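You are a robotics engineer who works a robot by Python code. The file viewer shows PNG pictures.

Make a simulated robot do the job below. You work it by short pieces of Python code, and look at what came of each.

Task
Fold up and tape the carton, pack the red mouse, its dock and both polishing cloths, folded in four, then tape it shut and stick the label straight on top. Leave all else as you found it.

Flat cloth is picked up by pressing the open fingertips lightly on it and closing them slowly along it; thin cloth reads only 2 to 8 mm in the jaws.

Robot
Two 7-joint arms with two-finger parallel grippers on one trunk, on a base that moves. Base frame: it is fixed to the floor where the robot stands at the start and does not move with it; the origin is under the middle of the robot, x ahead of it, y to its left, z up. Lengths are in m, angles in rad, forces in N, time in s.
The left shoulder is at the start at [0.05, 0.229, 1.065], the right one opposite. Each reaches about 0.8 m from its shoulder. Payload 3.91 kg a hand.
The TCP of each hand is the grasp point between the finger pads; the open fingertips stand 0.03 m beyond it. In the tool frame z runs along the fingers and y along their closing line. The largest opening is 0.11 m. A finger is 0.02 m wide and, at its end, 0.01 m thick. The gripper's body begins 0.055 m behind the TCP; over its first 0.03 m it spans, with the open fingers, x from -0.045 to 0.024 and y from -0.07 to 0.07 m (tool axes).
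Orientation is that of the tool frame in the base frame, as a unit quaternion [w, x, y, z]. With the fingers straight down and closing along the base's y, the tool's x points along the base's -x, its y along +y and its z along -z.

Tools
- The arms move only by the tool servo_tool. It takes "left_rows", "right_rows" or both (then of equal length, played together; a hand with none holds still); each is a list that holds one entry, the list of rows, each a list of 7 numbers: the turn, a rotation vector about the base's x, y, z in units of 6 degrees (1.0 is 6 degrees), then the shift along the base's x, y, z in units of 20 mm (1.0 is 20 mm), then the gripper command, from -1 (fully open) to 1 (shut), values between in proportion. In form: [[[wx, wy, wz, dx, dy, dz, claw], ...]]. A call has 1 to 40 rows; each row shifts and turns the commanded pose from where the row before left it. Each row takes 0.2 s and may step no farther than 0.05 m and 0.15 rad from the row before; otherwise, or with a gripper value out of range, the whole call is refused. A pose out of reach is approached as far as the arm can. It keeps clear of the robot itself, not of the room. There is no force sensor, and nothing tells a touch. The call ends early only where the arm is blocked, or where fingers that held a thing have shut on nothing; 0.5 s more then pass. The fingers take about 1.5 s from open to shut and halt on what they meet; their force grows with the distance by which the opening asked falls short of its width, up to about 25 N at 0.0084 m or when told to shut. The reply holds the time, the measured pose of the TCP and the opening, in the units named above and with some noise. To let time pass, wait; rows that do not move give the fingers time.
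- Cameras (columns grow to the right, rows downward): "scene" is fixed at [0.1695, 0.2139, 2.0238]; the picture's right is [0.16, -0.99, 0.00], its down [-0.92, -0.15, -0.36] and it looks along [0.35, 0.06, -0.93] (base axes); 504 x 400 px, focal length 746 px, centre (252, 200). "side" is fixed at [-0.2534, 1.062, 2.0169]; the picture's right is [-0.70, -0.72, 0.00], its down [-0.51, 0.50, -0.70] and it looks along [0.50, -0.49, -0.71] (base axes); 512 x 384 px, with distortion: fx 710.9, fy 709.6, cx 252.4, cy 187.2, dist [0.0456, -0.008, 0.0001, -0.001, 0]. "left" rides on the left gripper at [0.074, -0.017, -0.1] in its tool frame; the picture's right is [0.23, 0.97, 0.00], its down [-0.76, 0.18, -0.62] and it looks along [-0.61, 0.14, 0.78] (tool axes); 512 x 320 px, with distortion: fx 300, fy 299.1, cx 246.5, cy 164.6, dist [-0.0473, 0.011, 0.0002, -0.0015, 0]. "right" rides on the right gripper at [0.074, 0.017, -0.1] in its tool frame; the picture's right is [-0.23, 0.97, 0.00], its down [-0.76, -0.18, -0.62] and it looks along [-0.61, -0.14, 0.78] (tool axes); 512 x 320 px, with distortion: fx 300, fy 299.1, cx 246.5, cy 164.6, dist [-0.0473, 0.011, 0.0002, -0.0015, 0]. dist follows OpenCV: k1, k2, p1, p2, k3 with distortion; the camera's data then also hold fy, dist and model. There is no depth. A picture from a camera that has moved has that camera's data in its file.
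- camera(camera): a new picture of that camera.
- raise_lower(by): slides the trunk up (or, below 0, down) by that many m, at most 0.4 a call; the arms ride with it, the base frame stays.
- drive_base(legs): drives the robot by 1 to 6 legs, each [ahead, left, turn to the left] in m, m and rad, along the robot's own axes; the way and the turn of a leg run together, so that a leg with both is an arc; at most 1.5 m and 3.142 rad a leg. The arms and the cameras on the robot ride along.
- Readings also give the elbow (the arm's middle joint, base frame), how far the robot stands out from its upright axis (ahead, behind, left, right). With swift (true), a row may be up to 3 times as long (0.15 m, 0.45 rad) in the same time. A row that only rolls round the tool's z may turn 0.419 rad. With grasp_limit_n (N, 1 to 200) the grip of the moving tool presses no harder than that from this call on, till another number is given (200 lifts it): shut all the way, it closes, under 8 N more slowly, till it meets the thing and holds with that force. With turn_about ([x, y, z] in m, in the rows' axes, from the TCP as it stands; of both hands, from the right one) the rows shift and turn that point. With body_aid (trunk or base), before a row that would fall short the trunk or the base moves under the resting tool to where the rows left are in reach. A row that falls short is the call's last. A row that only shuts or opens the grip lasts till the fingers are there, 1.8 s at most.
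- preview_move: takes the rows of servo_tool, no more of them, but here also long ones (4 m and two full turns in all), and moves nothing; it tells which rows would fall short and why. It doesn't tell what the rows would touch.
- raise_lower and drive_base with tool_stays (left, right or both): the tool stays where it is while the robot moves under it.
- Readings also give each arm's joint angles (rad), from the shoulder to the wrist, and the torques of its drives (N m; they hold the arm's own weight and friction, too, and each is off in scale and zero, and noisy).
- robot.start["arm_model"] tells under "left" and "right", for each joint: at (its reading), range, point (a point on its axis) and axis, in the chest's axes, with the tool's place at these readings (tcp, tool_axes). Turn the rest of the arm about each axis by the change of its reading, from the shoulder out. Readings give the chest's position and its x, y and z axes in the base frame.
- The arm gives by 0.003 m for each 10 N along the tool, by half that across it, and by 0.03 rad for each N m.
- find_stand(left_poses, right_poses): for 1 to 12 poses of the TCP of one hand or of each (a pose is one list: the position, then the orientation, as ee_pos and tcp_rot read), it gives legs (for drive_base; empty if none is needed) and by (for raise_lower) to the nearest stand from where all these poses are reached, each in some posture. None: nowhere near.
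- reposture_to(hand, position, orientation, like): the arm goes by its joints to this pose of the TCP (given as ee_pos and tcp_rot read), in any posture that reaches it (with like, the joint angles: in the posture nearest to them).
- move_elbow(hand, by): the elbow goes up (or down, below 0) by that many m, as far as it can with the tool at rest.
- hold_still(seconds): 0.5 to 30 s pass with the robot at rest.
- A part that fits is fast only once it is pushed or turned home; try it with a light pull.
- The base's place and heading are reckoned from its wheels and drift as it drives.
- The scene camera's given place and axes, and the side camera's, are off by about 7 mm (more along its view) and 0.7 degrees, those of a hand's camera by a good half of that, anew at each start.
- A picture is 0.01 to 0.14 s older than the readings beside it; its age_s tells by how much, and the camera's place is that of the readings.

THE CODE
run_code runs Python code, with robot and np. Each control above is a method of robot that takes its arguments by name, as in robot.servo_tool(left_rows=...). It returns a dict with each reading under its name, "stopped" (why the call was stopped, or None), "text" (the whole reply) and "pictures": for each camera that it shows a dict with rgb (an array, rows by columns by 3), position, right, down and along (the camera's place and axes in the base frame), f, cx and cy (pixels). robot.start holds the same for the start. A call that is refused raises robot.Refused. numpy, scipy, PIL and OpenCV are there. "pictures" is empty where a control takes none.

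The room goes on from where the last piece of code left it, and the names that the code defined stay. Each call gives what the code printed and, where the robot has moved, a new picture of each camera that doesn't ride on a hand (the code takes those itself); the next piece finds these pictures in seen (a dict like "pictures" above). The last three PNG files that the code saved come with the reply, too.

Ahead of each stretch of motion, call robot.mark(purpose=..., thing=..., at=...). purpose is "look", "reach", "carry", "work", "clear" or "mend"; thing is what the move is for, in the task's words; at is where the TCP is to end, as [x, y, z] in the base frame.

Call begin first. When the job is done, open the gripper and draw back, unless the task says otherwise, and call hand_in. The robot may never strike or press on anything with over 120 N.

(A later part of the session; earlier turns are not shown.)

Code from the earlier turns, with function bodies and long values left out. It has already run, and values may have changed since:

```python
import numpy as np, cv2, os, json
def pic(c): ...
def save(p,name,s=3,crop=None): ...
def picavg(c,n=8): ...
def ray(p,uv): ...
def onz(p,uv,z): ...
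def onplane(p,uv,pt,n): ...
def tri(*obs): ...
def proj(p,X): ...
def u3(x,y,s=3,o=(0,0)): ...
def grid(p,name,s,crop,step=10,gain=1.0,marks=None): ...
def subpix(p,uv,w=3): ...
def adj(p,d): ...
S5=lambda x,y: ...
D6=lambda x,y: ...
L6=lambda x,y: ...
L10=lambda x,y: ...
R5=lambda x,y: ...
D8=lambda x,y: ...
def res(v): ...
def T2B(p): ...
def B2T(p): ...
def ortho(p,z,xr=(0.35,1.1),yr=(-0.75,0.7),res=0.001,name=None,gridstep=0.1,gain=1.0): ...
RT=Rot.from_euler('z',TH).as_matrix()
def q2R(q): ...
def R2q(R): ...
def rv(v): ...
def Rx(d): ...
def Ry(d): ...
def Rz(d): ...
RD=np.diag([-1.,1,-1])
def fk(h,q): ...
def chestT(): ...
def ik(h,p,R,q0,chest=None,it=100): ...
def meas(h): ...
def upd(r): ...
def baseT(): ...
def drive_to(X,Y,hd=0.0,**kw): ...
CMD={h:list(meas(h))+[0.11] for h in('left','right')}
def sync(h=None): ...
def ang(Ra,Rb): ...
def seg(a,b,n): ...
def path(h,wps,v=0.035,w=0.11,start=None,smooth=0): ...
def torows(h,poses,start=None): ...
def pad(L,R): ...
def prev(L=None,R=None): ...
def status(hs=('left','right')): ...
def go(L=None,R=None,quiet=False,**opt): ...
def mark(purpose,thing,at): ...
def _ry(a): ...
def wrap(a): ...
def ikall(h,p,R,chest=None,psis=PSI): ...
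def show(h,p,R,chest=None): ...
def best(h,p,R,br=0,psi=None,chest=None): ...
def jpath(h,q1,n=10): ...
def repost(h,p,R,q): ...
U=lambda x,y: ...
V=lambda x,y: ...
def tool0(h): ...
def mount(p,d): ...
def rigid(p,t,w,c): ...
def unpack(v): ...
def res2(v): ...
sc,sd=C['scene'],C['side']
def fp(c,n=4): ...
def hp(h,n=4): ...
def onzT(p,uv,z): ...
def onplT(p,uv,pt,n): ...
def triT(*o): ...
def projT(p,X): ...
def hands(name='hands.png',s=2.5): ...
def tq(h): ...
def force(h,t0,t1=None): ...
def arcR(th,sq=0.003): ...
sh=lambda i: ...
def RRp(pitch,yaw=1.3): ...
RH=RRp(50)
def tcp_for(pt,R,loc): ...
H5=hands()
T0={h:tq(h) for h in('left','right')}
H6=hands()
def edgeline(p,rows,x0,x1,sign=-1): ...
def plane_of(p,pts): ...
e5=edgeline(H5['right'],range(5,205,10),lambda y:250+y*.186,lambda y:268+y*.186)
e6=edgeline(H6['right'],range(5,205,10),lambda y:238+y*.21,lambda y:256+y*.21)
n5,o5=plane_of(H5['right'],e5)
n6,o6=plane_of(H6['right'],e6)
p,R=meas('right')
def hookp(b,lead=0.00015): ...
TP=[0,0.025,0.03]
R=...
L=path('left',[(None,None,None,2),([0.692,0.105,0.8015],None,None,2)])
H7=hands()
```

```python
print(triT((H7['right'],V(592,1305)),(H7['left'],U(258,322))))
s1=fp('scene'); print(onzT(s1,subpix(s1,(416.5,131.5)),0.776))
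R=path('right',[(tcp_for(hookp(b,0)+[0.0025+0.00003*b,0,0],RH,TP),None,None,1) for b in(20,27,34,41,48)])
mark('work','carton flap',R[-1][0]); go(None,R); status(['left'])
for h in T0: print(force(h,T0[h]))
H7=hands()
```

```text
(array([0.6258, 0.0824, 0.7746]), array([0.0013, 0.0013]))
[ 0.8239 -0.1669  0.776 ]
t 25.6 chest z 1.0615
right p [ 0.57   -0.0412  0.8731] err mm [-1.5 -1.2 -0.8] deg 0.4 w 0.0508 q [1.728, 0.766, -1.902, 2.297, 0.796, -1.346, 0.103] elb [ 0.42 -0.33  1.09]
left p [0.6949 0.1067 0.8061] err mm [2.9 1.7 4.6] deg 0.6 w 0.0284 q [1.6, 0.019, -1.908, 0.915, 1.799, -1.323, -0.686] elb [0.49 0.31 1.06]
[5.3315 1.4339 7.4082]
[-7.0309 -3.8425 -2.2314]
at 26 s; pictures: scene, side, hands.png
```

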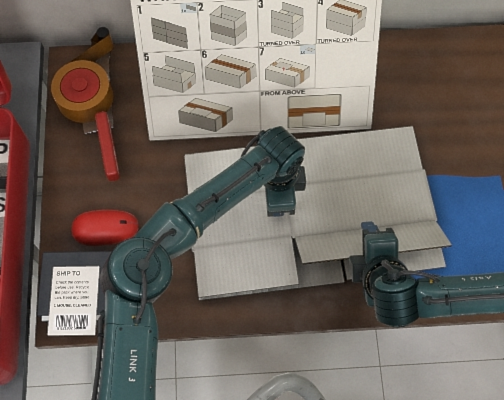

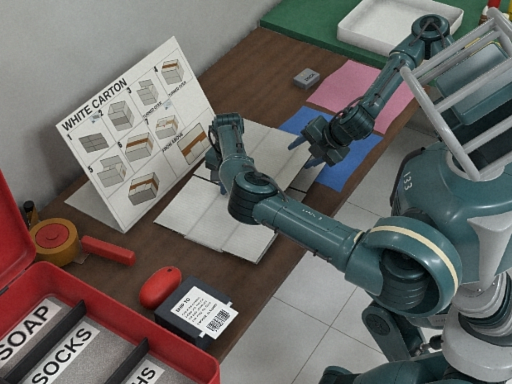

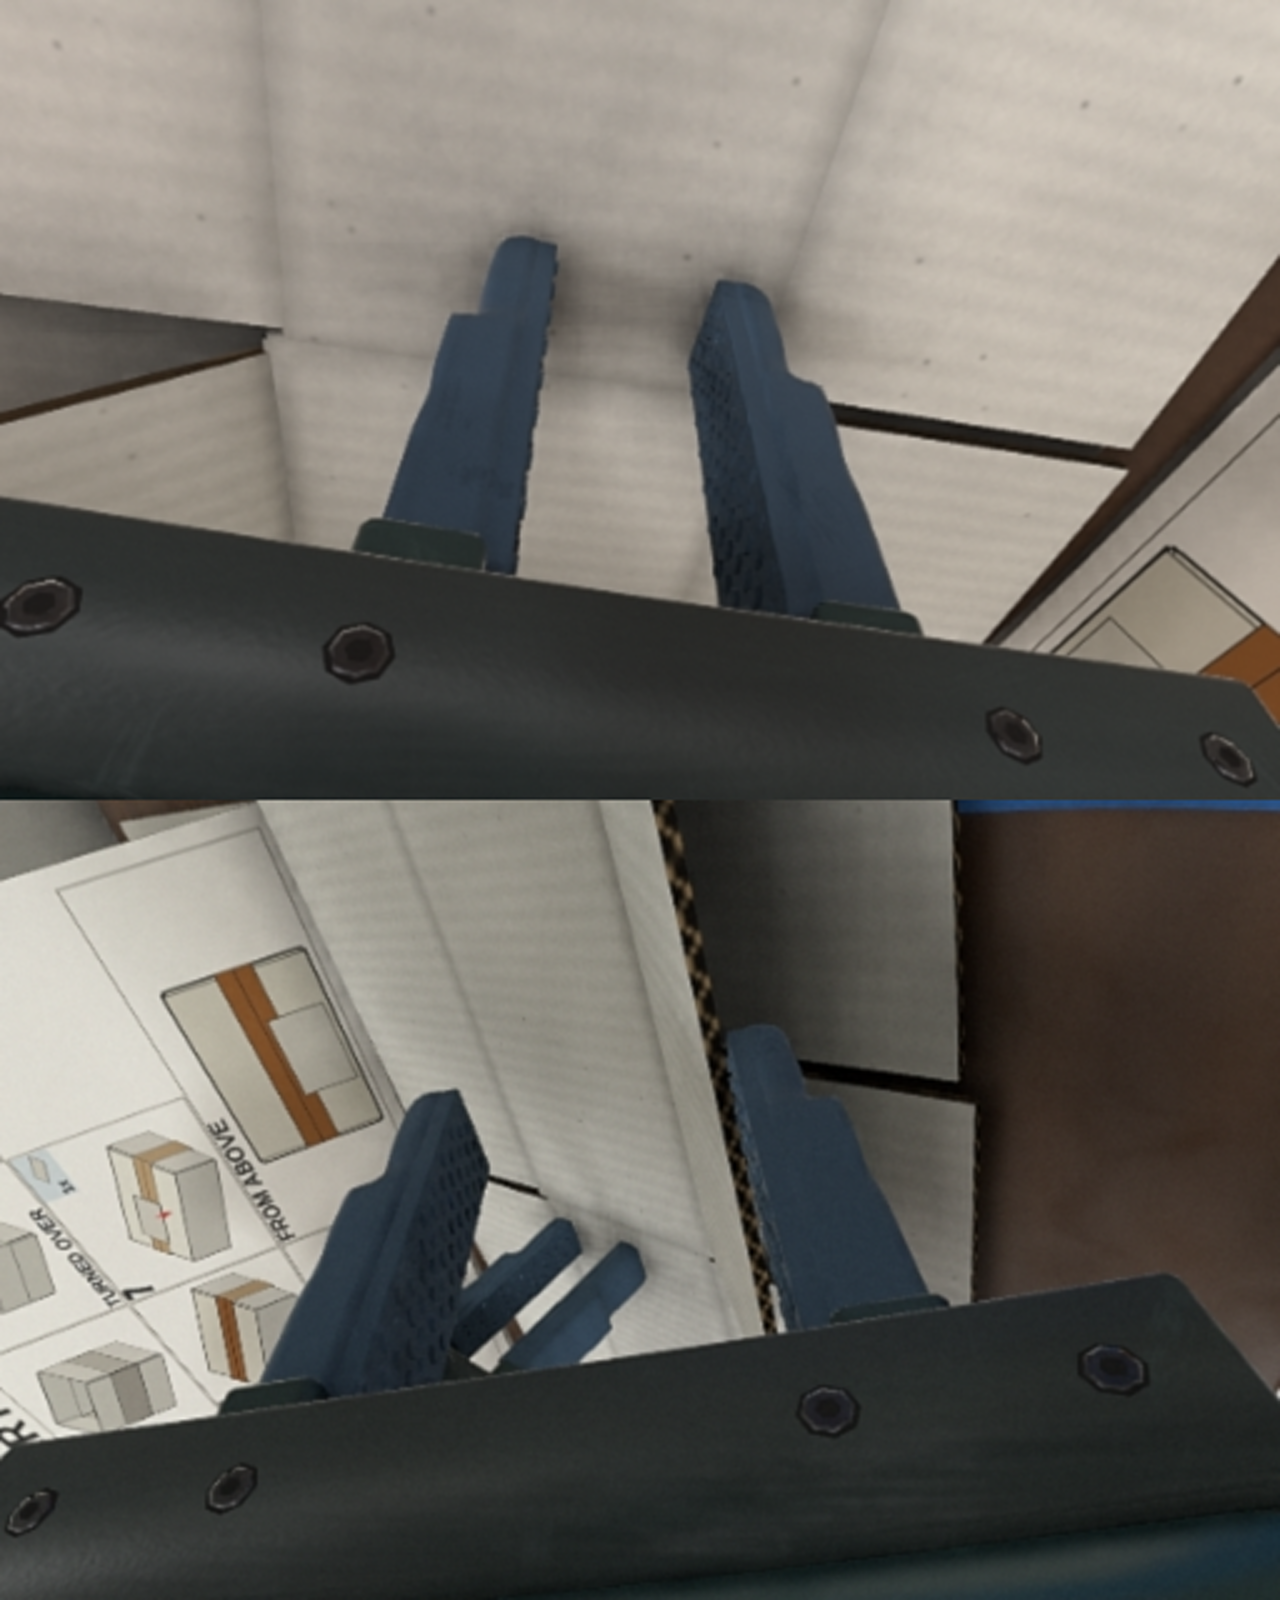

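```python
R=path('right',[(tcp_for(p,RH,TP),None,None,1) for p in([0.566,-0.04,0.826],[0.565,-0.04,0.815],[0.568,-0.045,0.804],[0.573,-0.06,0.796],[0.575,-0.085,0.794])])
mark('reach','carton flap',R[-1][0]); go(None,R); status(['left'])
for h in T0: print(force(h,T0[h]))
H8=hands(); s1,d1=fp('scene'),fp('side'); save(s1,'a.png',4,(170,95,470,330))
```

```text
t 27.0 chest z 1.0646
right p [ 0.575  -0.0847  0.8327] err mm [ 0.1  0.3 -0.4] deg 0.1 w 0.0499 q [1.651, 0.908, -2.0, 2.285, 0.625, -1.218, 0.061] elb [ 0.39 -0.37  1.07]
left p [0.6921 0.1044 0.8036] err mm [ 0.1 -0.6  2.1] deg 0.2 w 0.0295 q [1.592, 0.017, -1.909, 0.918, 1.798, -1.314, -0.686] elb [0.49 0.31 1.06]
[ 1.0989 -1.4329  3.6436]
[-1.2548 -0.6173  0.0494]
at 27 s; pictures: scene, side, hands.png, a.png
```

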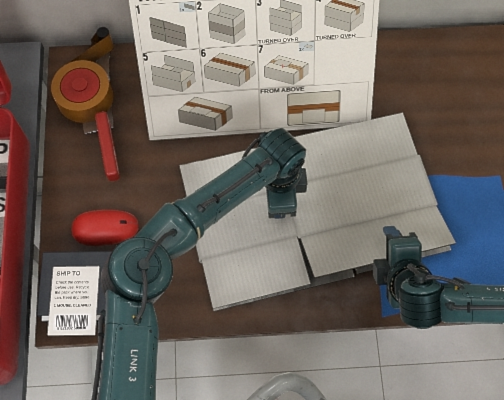

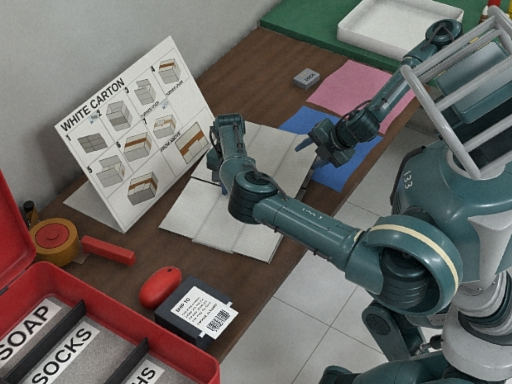

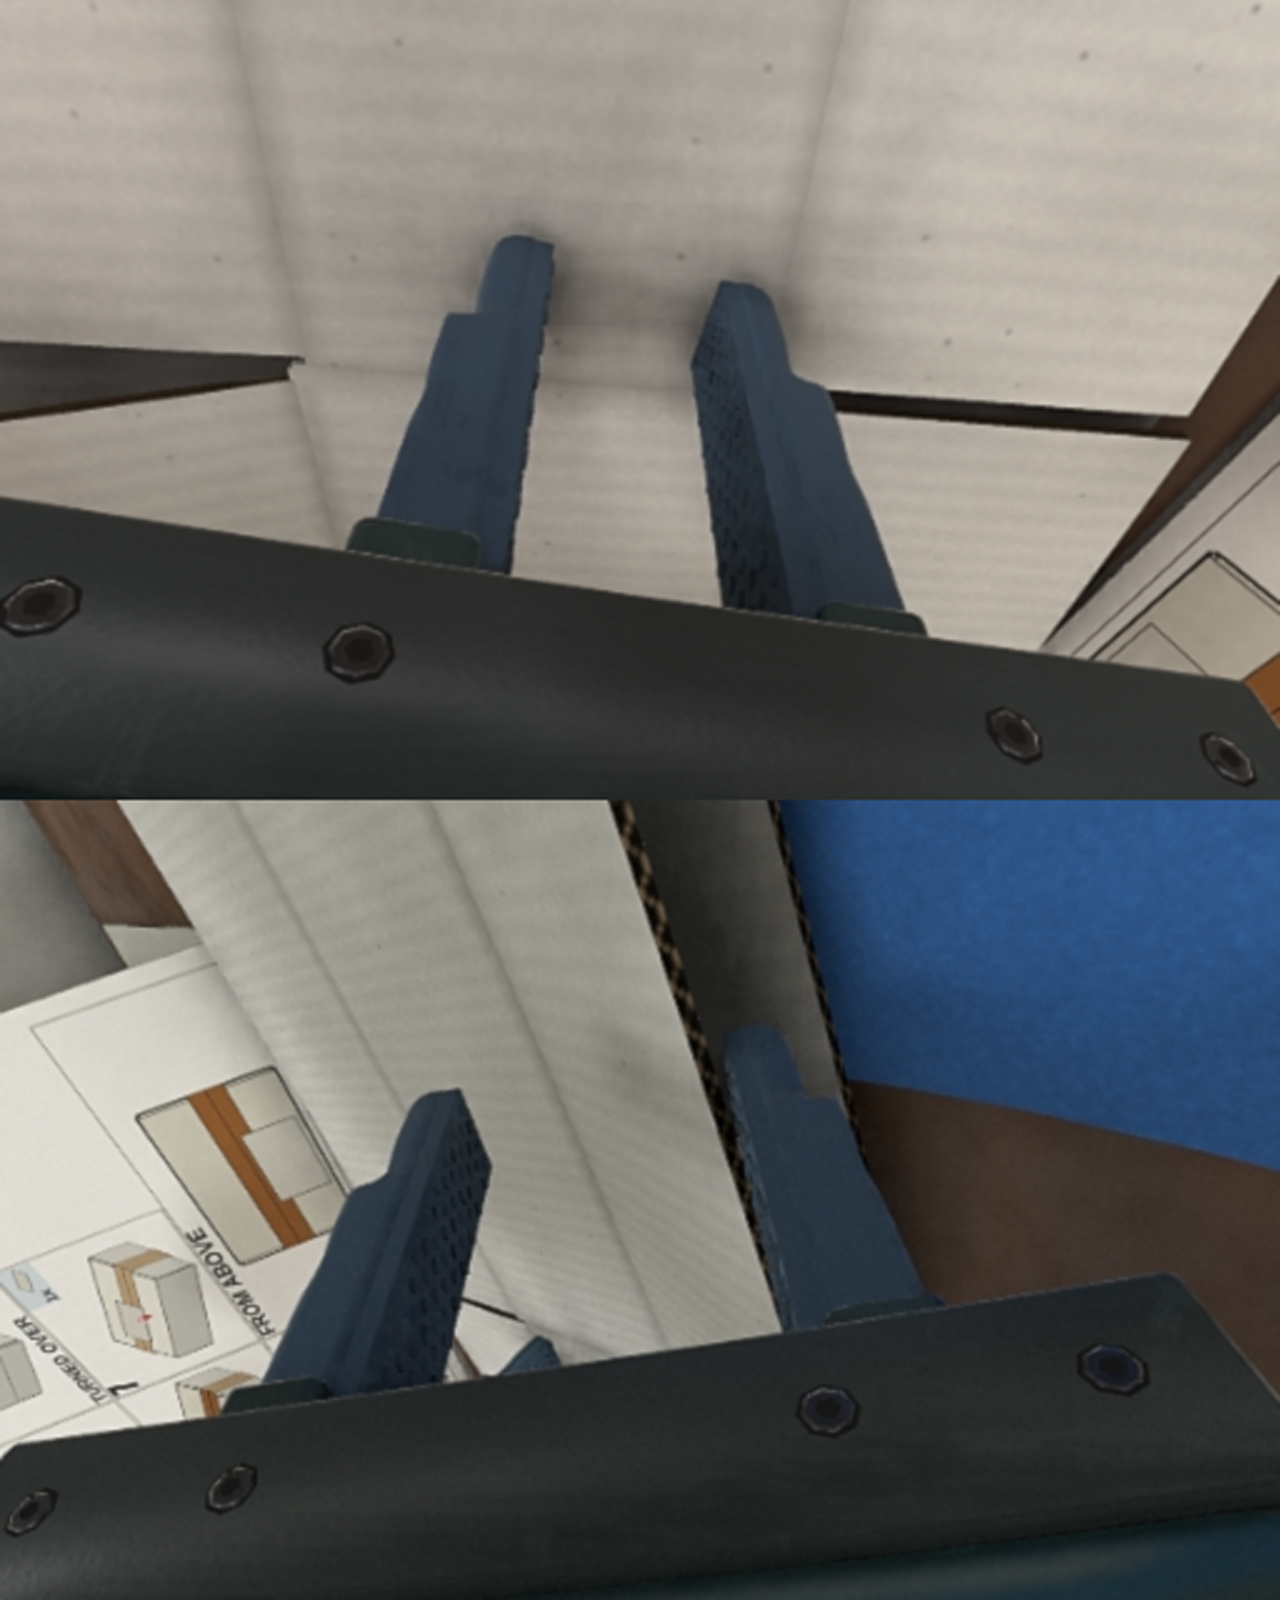

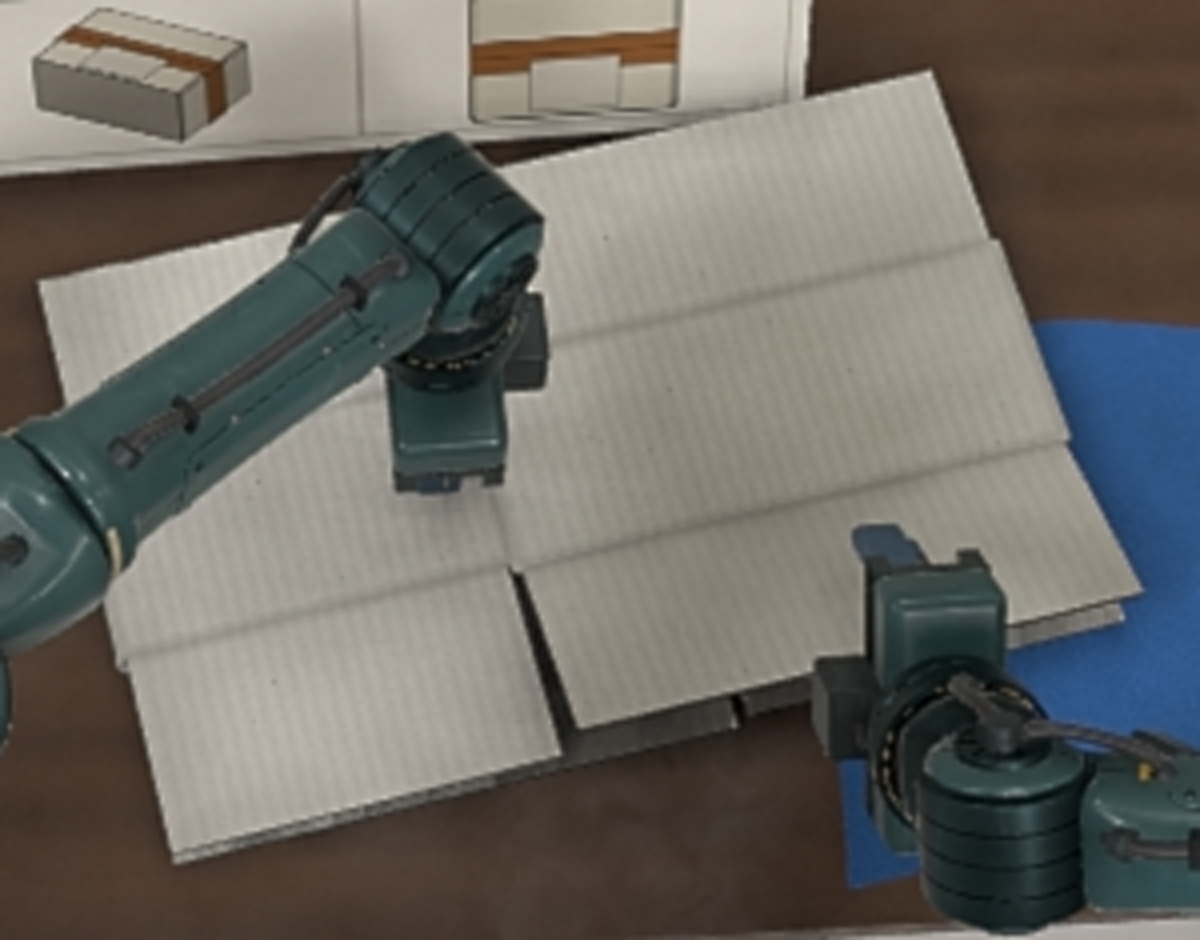

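```python
S4=lambda x,y:u3(x,y,4,(170,95))
h1=onzT(s1,S4(514,572),0.773); h2=onzT(s1,S4(1066,443),0.773); print(h1,h2,np.degrees(np.arctan2((h2-h1)[0],-(h2-h1)[1])))
for z in(0.79,0.80,0.81):
    a=onzT(s1,S4(578,728),z); b=onzT(s1,S4(1142,593),z); u=(h2-h1)/np.linalg.norm(h2-h1)
    print(z,a,b,[np.linalg.norm(np.cross(x-h1,u)) for x in(a,b)],(a-h1)@u,(b-h2)@u)
print('card',onzT(s1,subpix(s1,(149.3,139.8)),0.765),onzT(sc,subpix(sc,(149.3,139.8)),0.765))
print('card top', subpix(d1,(173.3,35.6)),subpix(sd,(173.3,35.6)),subpix(d1,(55.6,125.3)),subpix(sd,(55.6,125.3)))
save(d1,'b.png',7,(190,105,360,270))
```

```text
[0.6264 0.0711 0.773 ] [ 0.6755 -0.1825  0.773 ] 10.954341095556165
0.79 [0.5489 0.05   0.79  ] [ 0.5977 -0.2012  0.79  ] [np.float64(0.08185311674694899), np.float64(0.08171565072050245)] 0.005991971600229588 0.003554714107351645
0.8 [0.5462 0.051  0.8   ] [ 0.5945 -0.1982  0.8   ] [np.float64(0.08686986071436176), np.float64(0.08673737043163754)] 0.004506977177631993 1.2226304567576837e-05
0.81 [0.5434 0.0519 0.81  ] [ 0.5914 -0.1952  0.81  ] [np.float64(0.09276477513543625), np.float64(0.09263799118765251)] 0.003021982755034435 -0.003530261498216509
card [0.8368 0.3368 0.765 ] [0.8364 0.337  0.765 ]
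card top (np.float64(173.3000030517578), np.float64(35.599998474121094)) (np.float64(173.23202514648438), np.float64(35.12636184692383)) (np.float64(53.63181686401367), np.float64(125.95797729492188)) (np.float64(55.00346374511719), np.float64(125.2423095703125))
at 27 s; pictures: b.png
```

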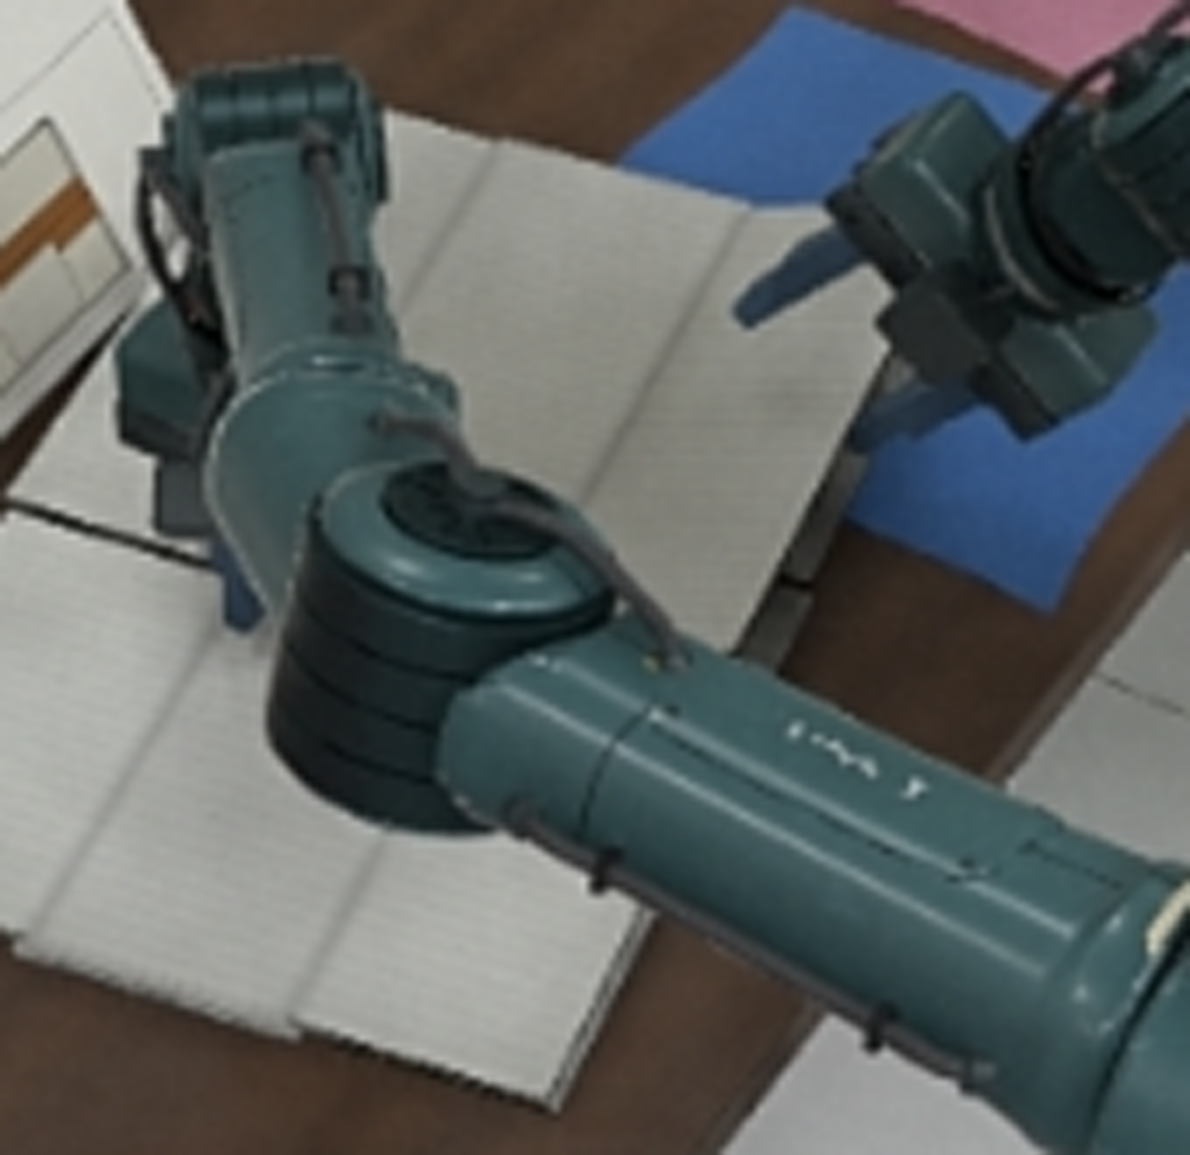

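```python
yaw=11.0; f=Rz(yaw)@[1,0,0]; zz=np.array([0,0,1.])
hinge=h1+0.16*(h2-h1)/np.linalg.norm(h2-h1); hinge[2]=0.7715
edge=hinge-0.083*f; edge[2]=0.798
def ins(d,ph,op,yw=yaw,gap=0.0025):
    R=RRp(ph,yw); tip=edge+gap*R[:,1]+d*R[:,2]; return (tcp_for(tip,R,[0,op/2,0.03]),R,op,1)
def flap_pose(hg,b,yw,r=0.09):
    R=RRp(b,yw); return (np.array(hg)-r*R[:,2],R)
R=path('right',[ins(0.004,47,0.045,4,0.003),ins(0.007,43,0.036,8),ins(0.013,39,0.028),ins(0.021,38,0.022),ins(0.028,38,0.021),ins(0.028,38,0.021)])
prev(None,R); go(None,R); print(force('right',T0['right']))
H9=hands()
```

```text
every row is in reach
t 28.4 chest z 1.0646
right p [ 0.5793 -0.1004  0.8052] err mm [ 0.7  0.8 -0.3] deg 0.2 w 0.0223 q [1.499, 1.051, -2.068, 2.286, 0.141, -1.004, 0.075] elb [ 0.35 -0.39  1.04]
[ 0.3756 -0.5709  0.4479]
at 28 s; pictures: scene, side, hands.png
```

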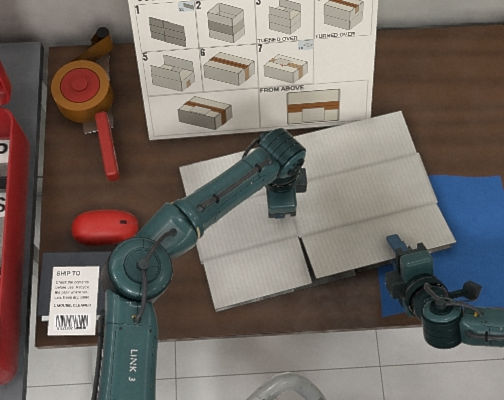

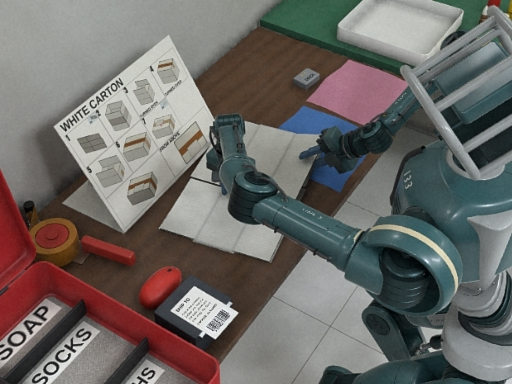

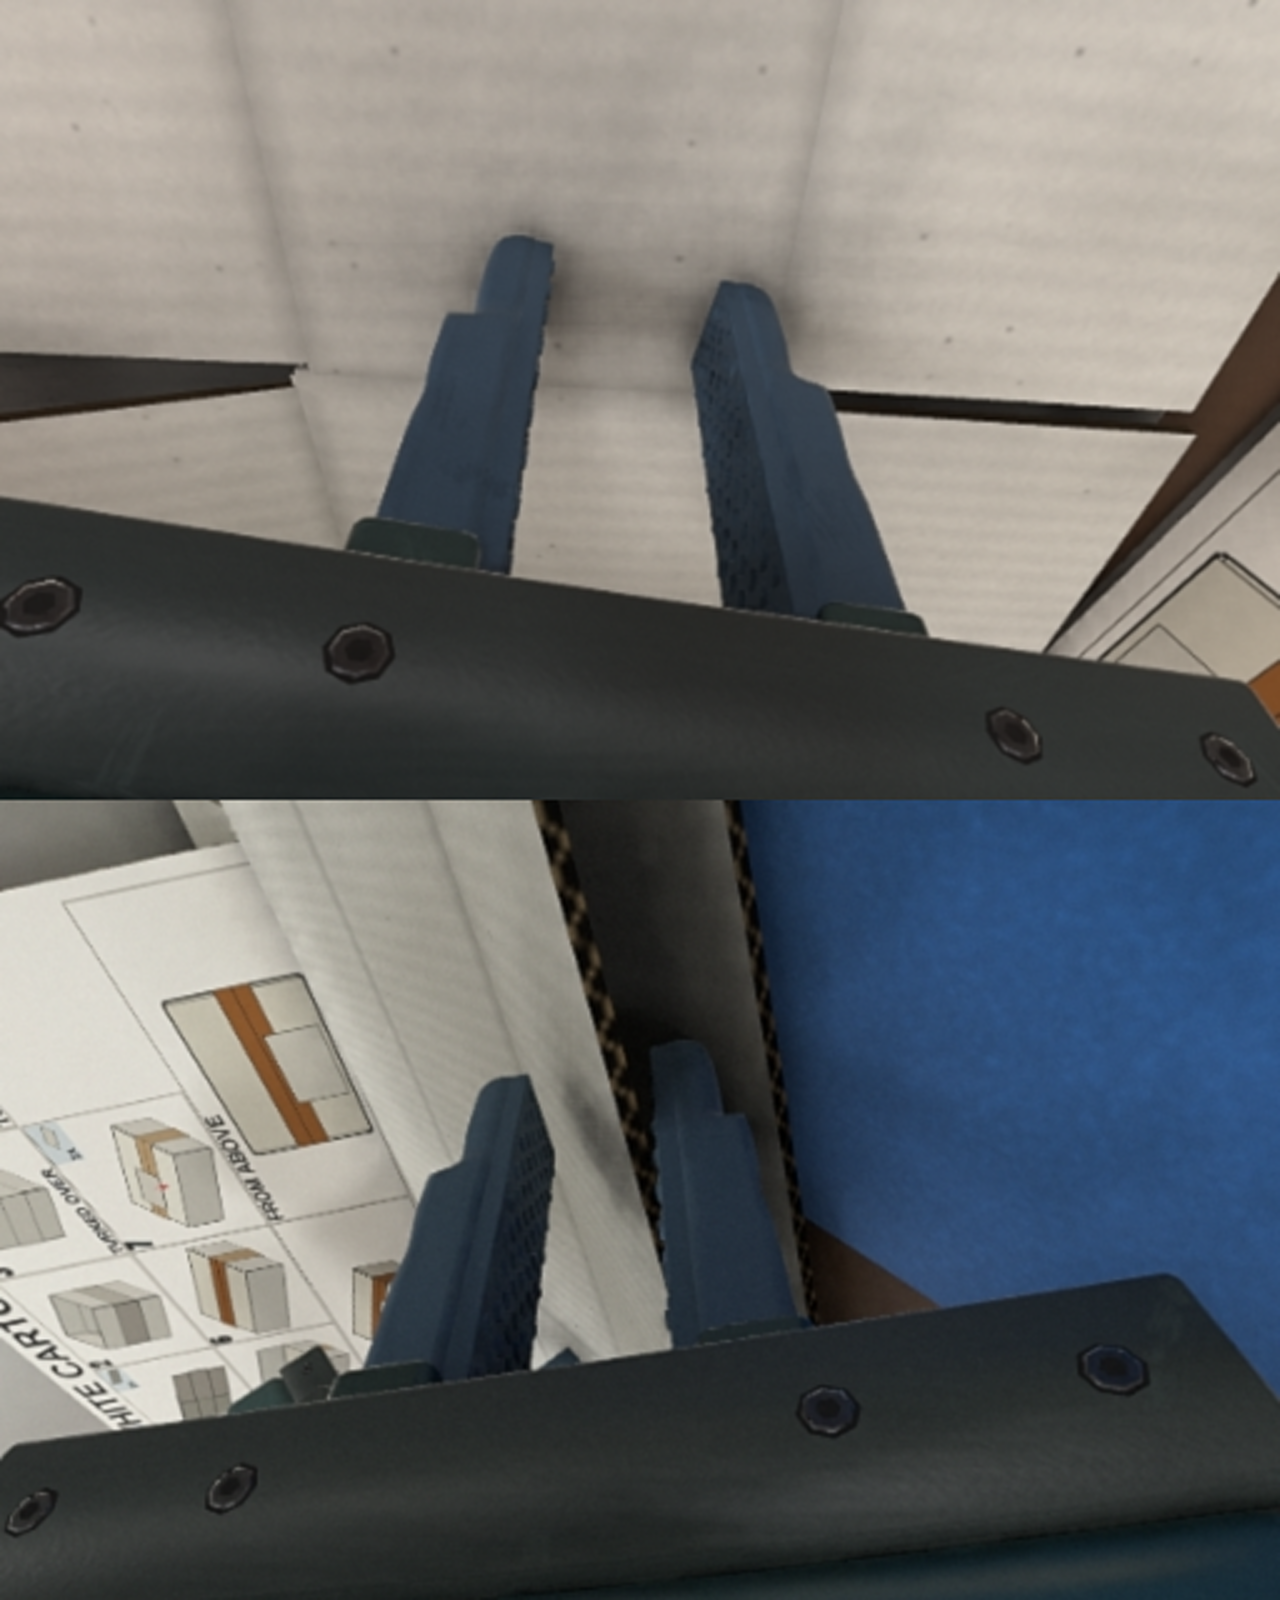

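```python
hinge=hinge+0.002*f
p,Rr=flap_pose(hinge,38,yaw)
c0=CMD['right'][0].copy()
R=path('right',[(c0+[0,0,-0.002],Rr,0.012,1),(c0+[0,0,0.0],Rr,0.0,1),(c0+0.15*(p-c0),Rr,0.0,1),(p,Rr,0.0,4)])
mark('work','carton flap',p); go(None,R); print(force('right',T0['right']),force('left',T0['left']))
H9=hands()
```

```text
t 30.2 chest z 1.0651
right p [ 0.5897 -0.0983  0.8274] err mm [0.6 0.9 0.5] deg 0.8 w 0.0031 q [1.573, 1.045, -2.068, 2.288, 0.209, -0.997, 0.047] elb [ 0.35 -0.39  1.06]
[-0.3218 -0.3489  3.4262] [ 1.9099 -1.3384  3.373 ]
at 30 s; pictures: scene, side, hands.png
```

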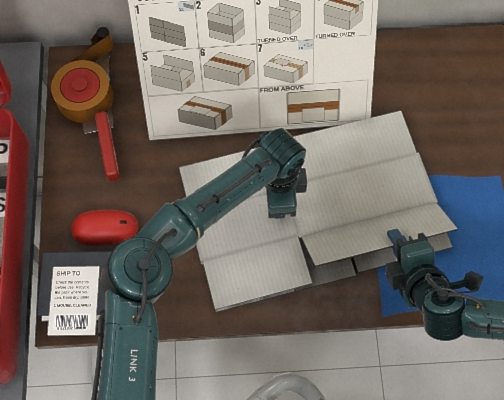

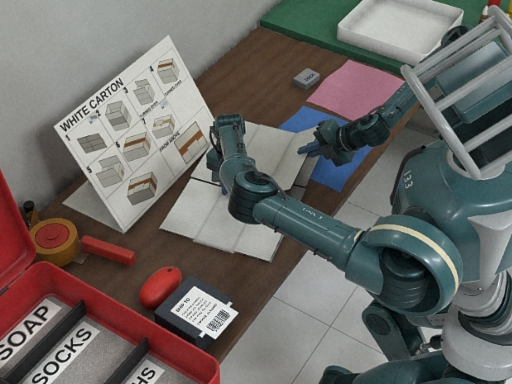

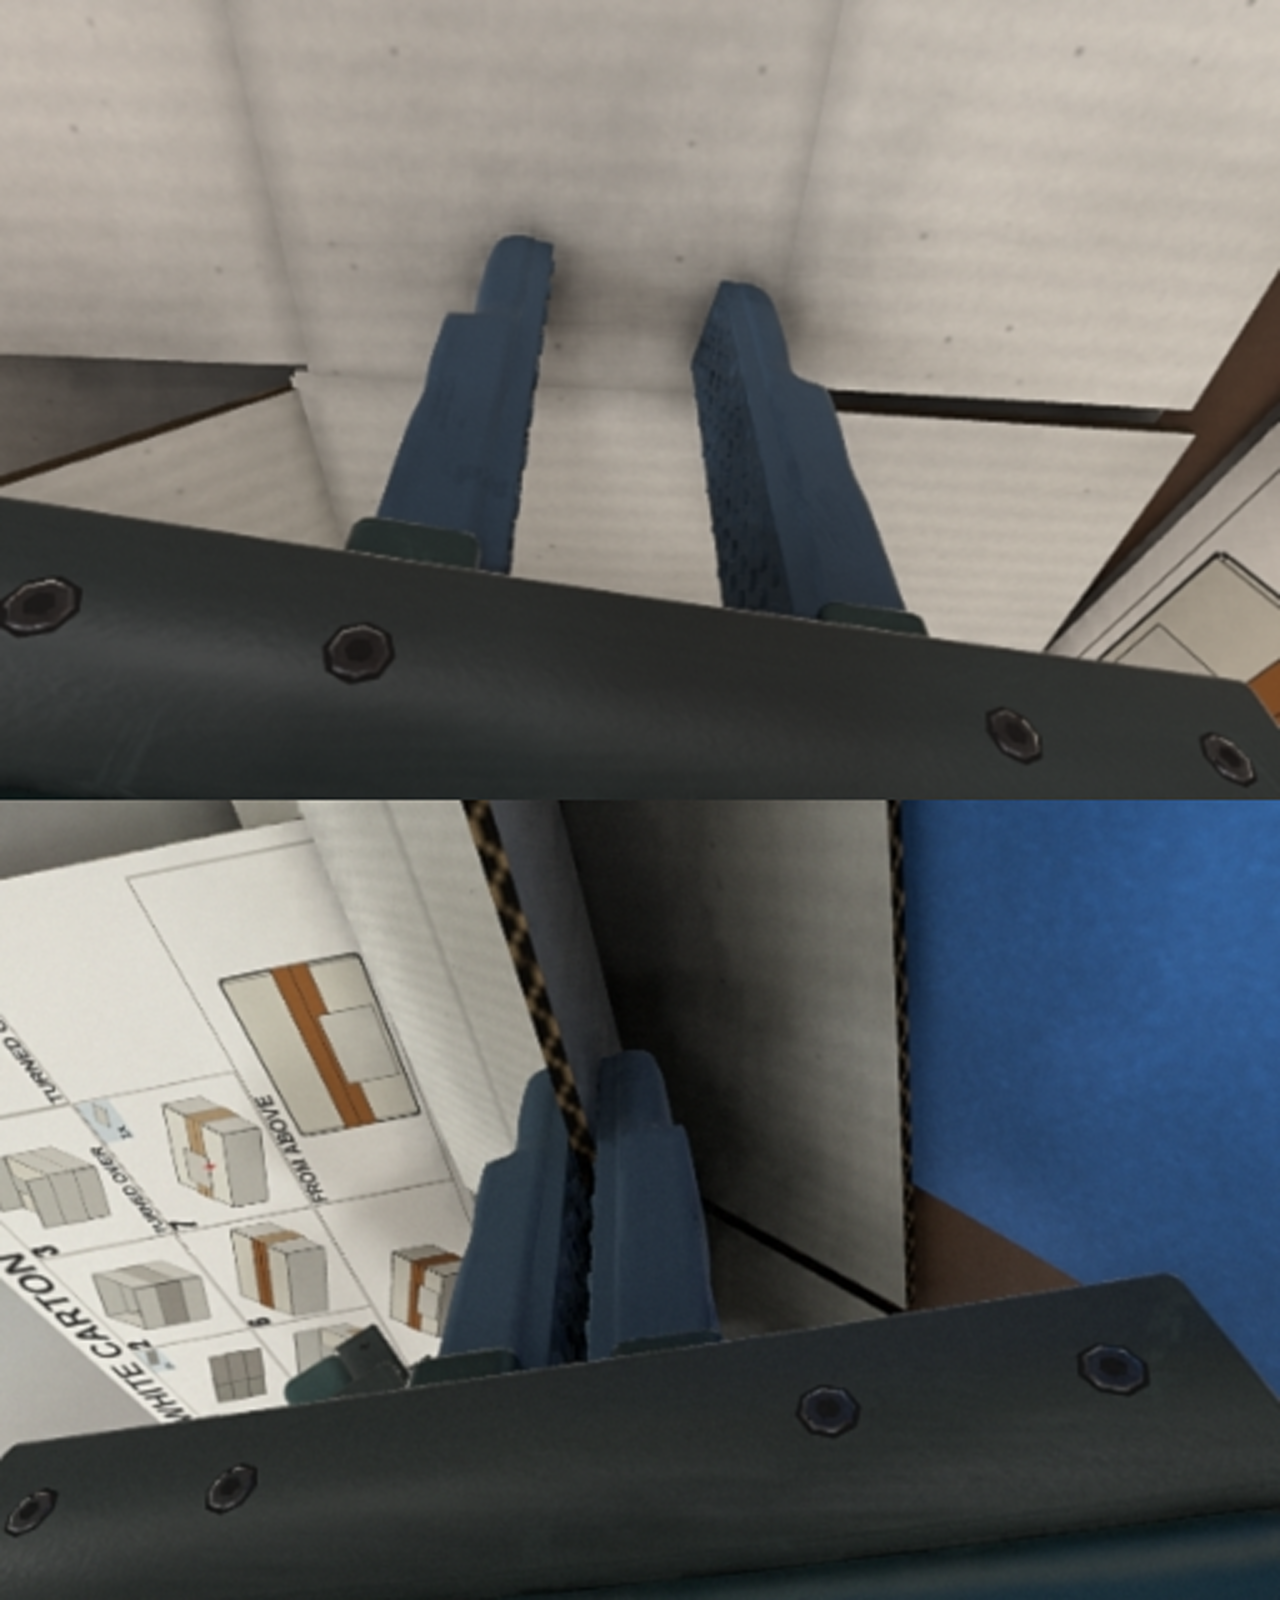

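```python
def RLp(pitch,yaw=0.0): return Rz(yaw)@Ry(-(90-pitch))@Rz(-90)@RD
hg0=hinge.copy(); hg1=np.array([0.625,-0.08,0.7725])
Rw=[(None,None,None,1)]
for t in np.linspace(0,1,8)[1:]:
    s=t*t*(3-2*t); hg=hg0+(hg1-hg0)*s+[0,0,0.008*np.sin(np.pi*t)]
    Rw.append(flap_pose(hg,38+4*t,11*(1-s))+(0.0,1))
for b in(47,53,59,65): Rw.append(flap_pose(hg1,b,0)+(0.0,1))
R=path('right',Rw)
RP=RLp(45); tipC=np.array([0.594,0.048,0.769]); pC=tipC-0.03*RP[:,2]
L=path('left',[([0.69,0.115,0.83],None,0.02,1),([0.65,0.15,0.87],RLp(78),0.0,3),([0.56,0.14,0.87],RLp(58),0.0,4),([0.525,0.08,0.845],RP,0.0,3),(pC+[-0.025,0,0.03],RP,0.0,2),(pC+[-0.008,0,0.012],RP,0.0,2)],smooth=1)
prev(L,R)
mark('reach','carton flap',L[-1][0]); go(L,R); print(force('right',T0['right']))
H9=hands()
```

```text
every row is in reach
t 33.6 chest z 1.0661
left p [0.5644 0.0487 0.8024] err mm [-0.4  0.7  0.2] deg 0.2 w 0.0 q [1.754, -0.07, -2.155, 1.864, 0.815, -1.323, 0.639] elb [0.48 0.29 1.11]
right p [ 0.5874 -0.0788  0.855 ] err mm [0.5 1.2 0.9] deg 0.8 w 0.0031 q [1.731, 0.853, -1.895, 2.126, 1.101, -1.225, -0.175] elb [ 0.4  -0.35  1.09]
[ 0.3411 -0.1582  2.8186]
at 34 s; pictures: scene, side, hands.png
```

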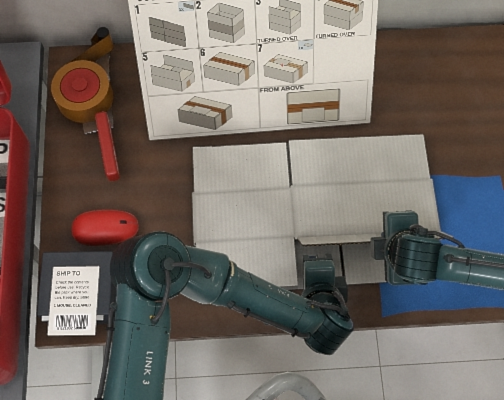

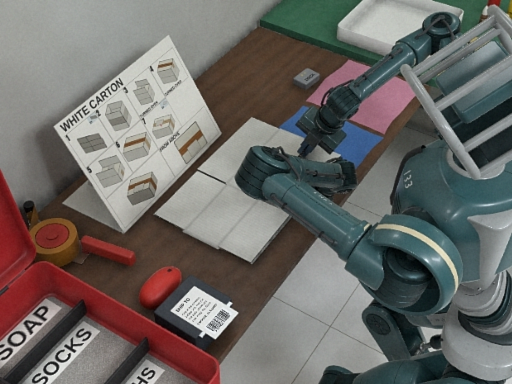

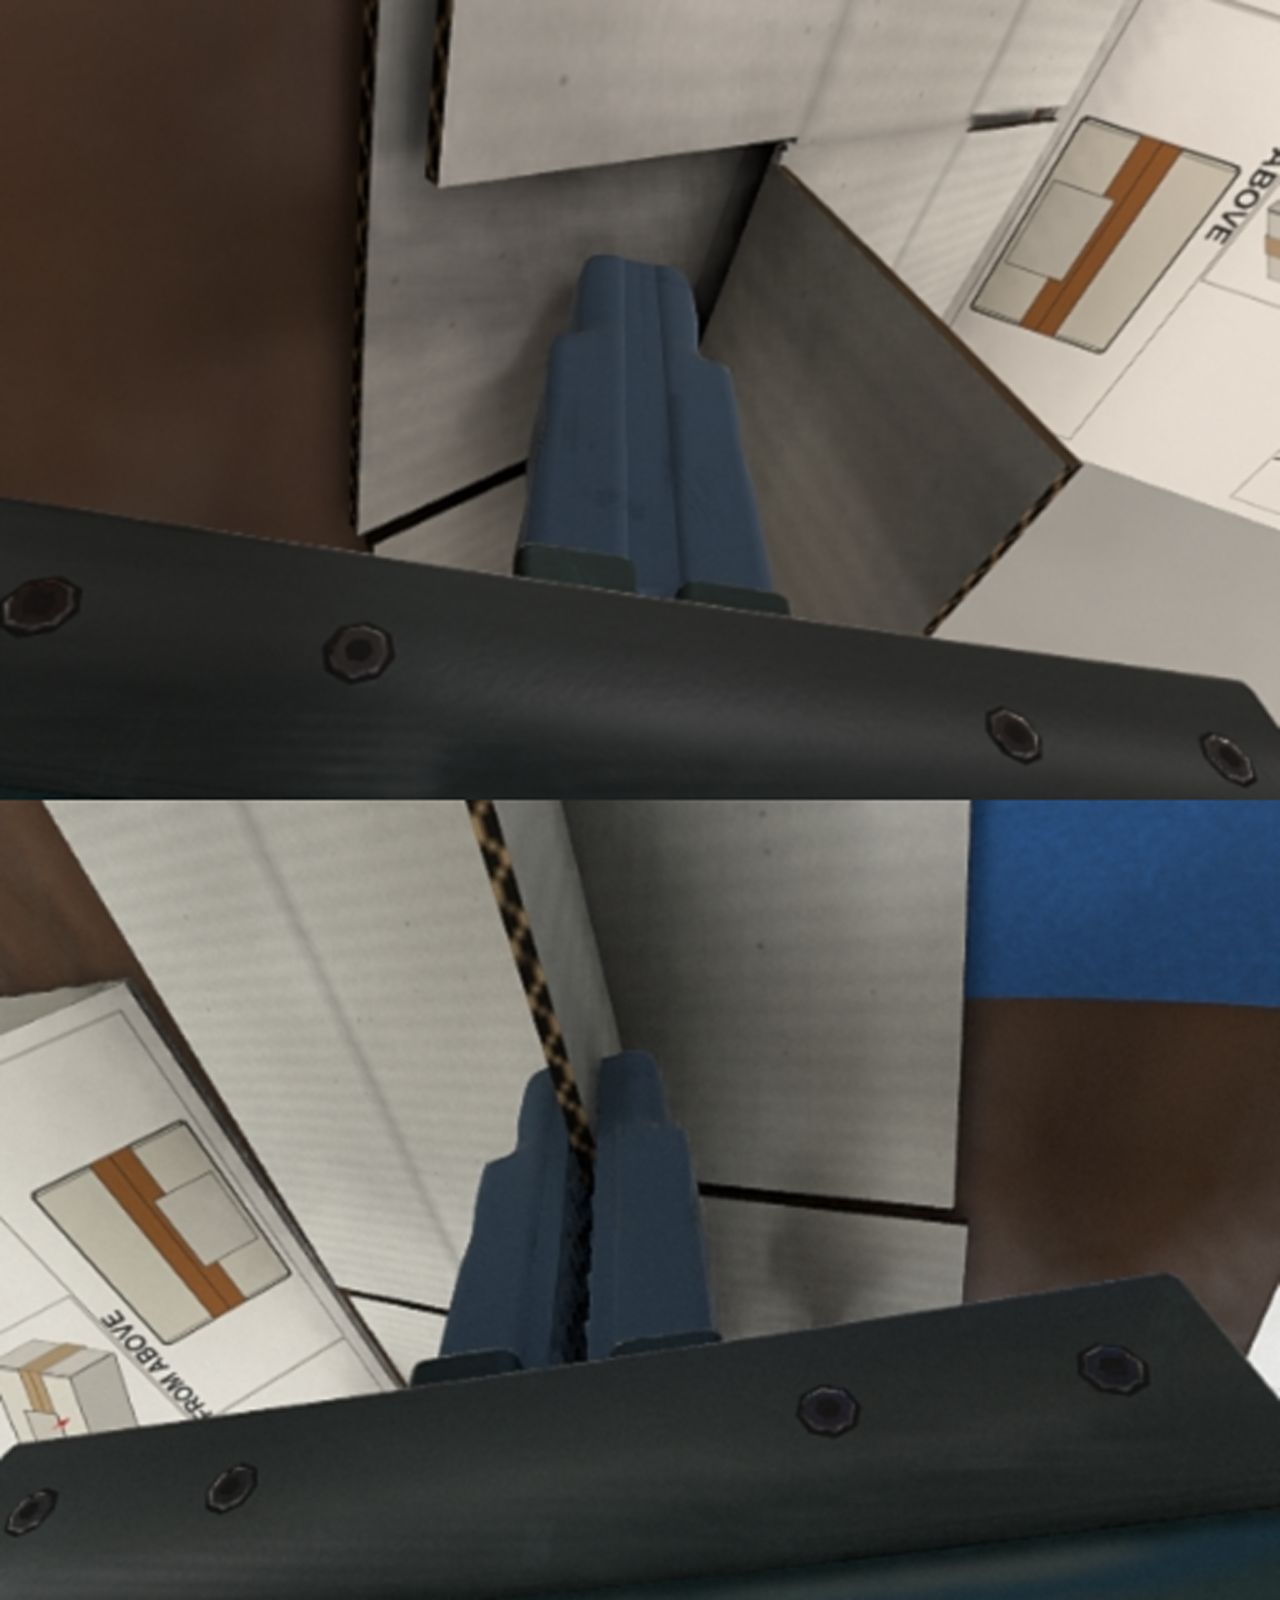

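```python
print(onzT(H9['left'],U(439,186),0.773),onzT(H9['left'],U(358,537),0.764),onzT(H9['left'],U(780,152),0.773),onzT(H9['right'],V(968,1222),0.764))
T0['left']=tq('left')
L=path('left',[(pC+[0.002,-0.003,0.001],None,None,2),(pC+[0.002,-0.003,-0.0045],None,None,2)])
mark('work','carton',L[-1][0]); go(L,None); print(force('left',T0['left']))
def openR(th,b=65):
    t=np.radians(th); t0=np.radians(2)
    return flap_pose(hg1+[0,0.179*(np.cos(t0)-np.cos(t)),0.179*(np.sin(t)-np.sin(t0))],b,0)+(0.0,1)
prev(None,path('right',[openR(t) for t in range(6,111,6)]))
```

```text
[0.5459 0.0738 0.773 ] [ 0.5396 -0.0065  0.764 ] [0.6345 0.0709 0.773 ] [ 0.5362 -0.002   0.764 ]
t 34.7 chest z 1.0662
left p [0.5734 0.045  0.7916] err mm [-1.4 -0.   5.9] deg 0.4 w 0.0 q [1.721, -0.084, -2.173, 1.81, 0.791, -1.304, 0.628] elb [0.48 0.28 1.1 ]
[-3.0942  2.6339 12.8735]
right hand would fall short: row 18 (row 18: the arm would meet the other arm; short by 0.006 m and 0.0 rad; the last pose is in reach with the trunk moved by -0.05 m; with body_aid the robot looks for a place from which the rows are in reach)
at 35 s; pictures: scene, side
```

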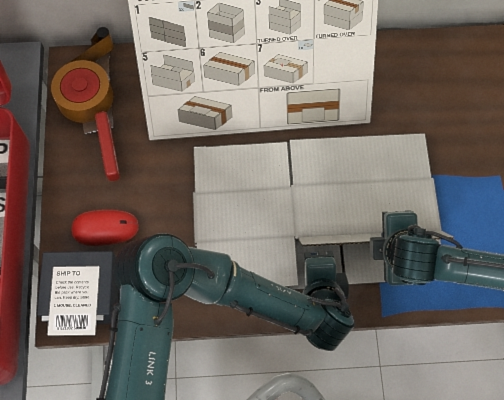

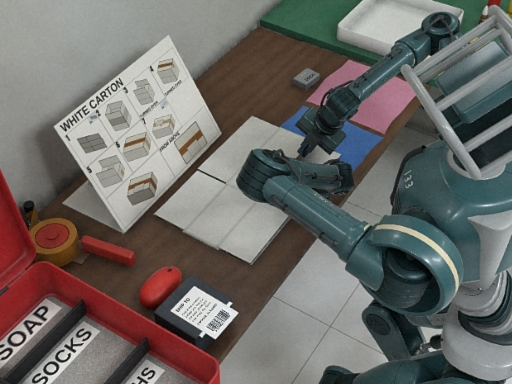

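```python
T0['right']=tq('right')
R=path('right',[openR(t) for t in(5,10,16,23,30)])
mark('work','carton',R[-1][0]); go(None,R); status(['left']); print(force('right',T0['right']),force('left',T0['left']))
H9=hands()
```

```text
t 36.1 chest z 1.066
right p [ 0.5873 -0.0561  0.9366] err mm [ 0.3  0.  -0.7] deg 0.6 w 0.0031 q [1.868, 0.787, -1.763, 2.101, 1.323, -1.379, -0.211] elb [ 0.41 -0.34  1.13]
left p [0.5734 0.0449 0.7915] err mm [-1.4 -0.1  5.8] deg 0.5 w 0.0 q [1.721, -0.084, -2.173, 1.81, 0.791, -1.306, 0.628] elb [0.48 0.28 1.1 ]
[-0.4455 -0.8823 -5.3158] [-3.5029  3.0148 12.8172]
at 36 s; pictures: scene, side, hands.png
```

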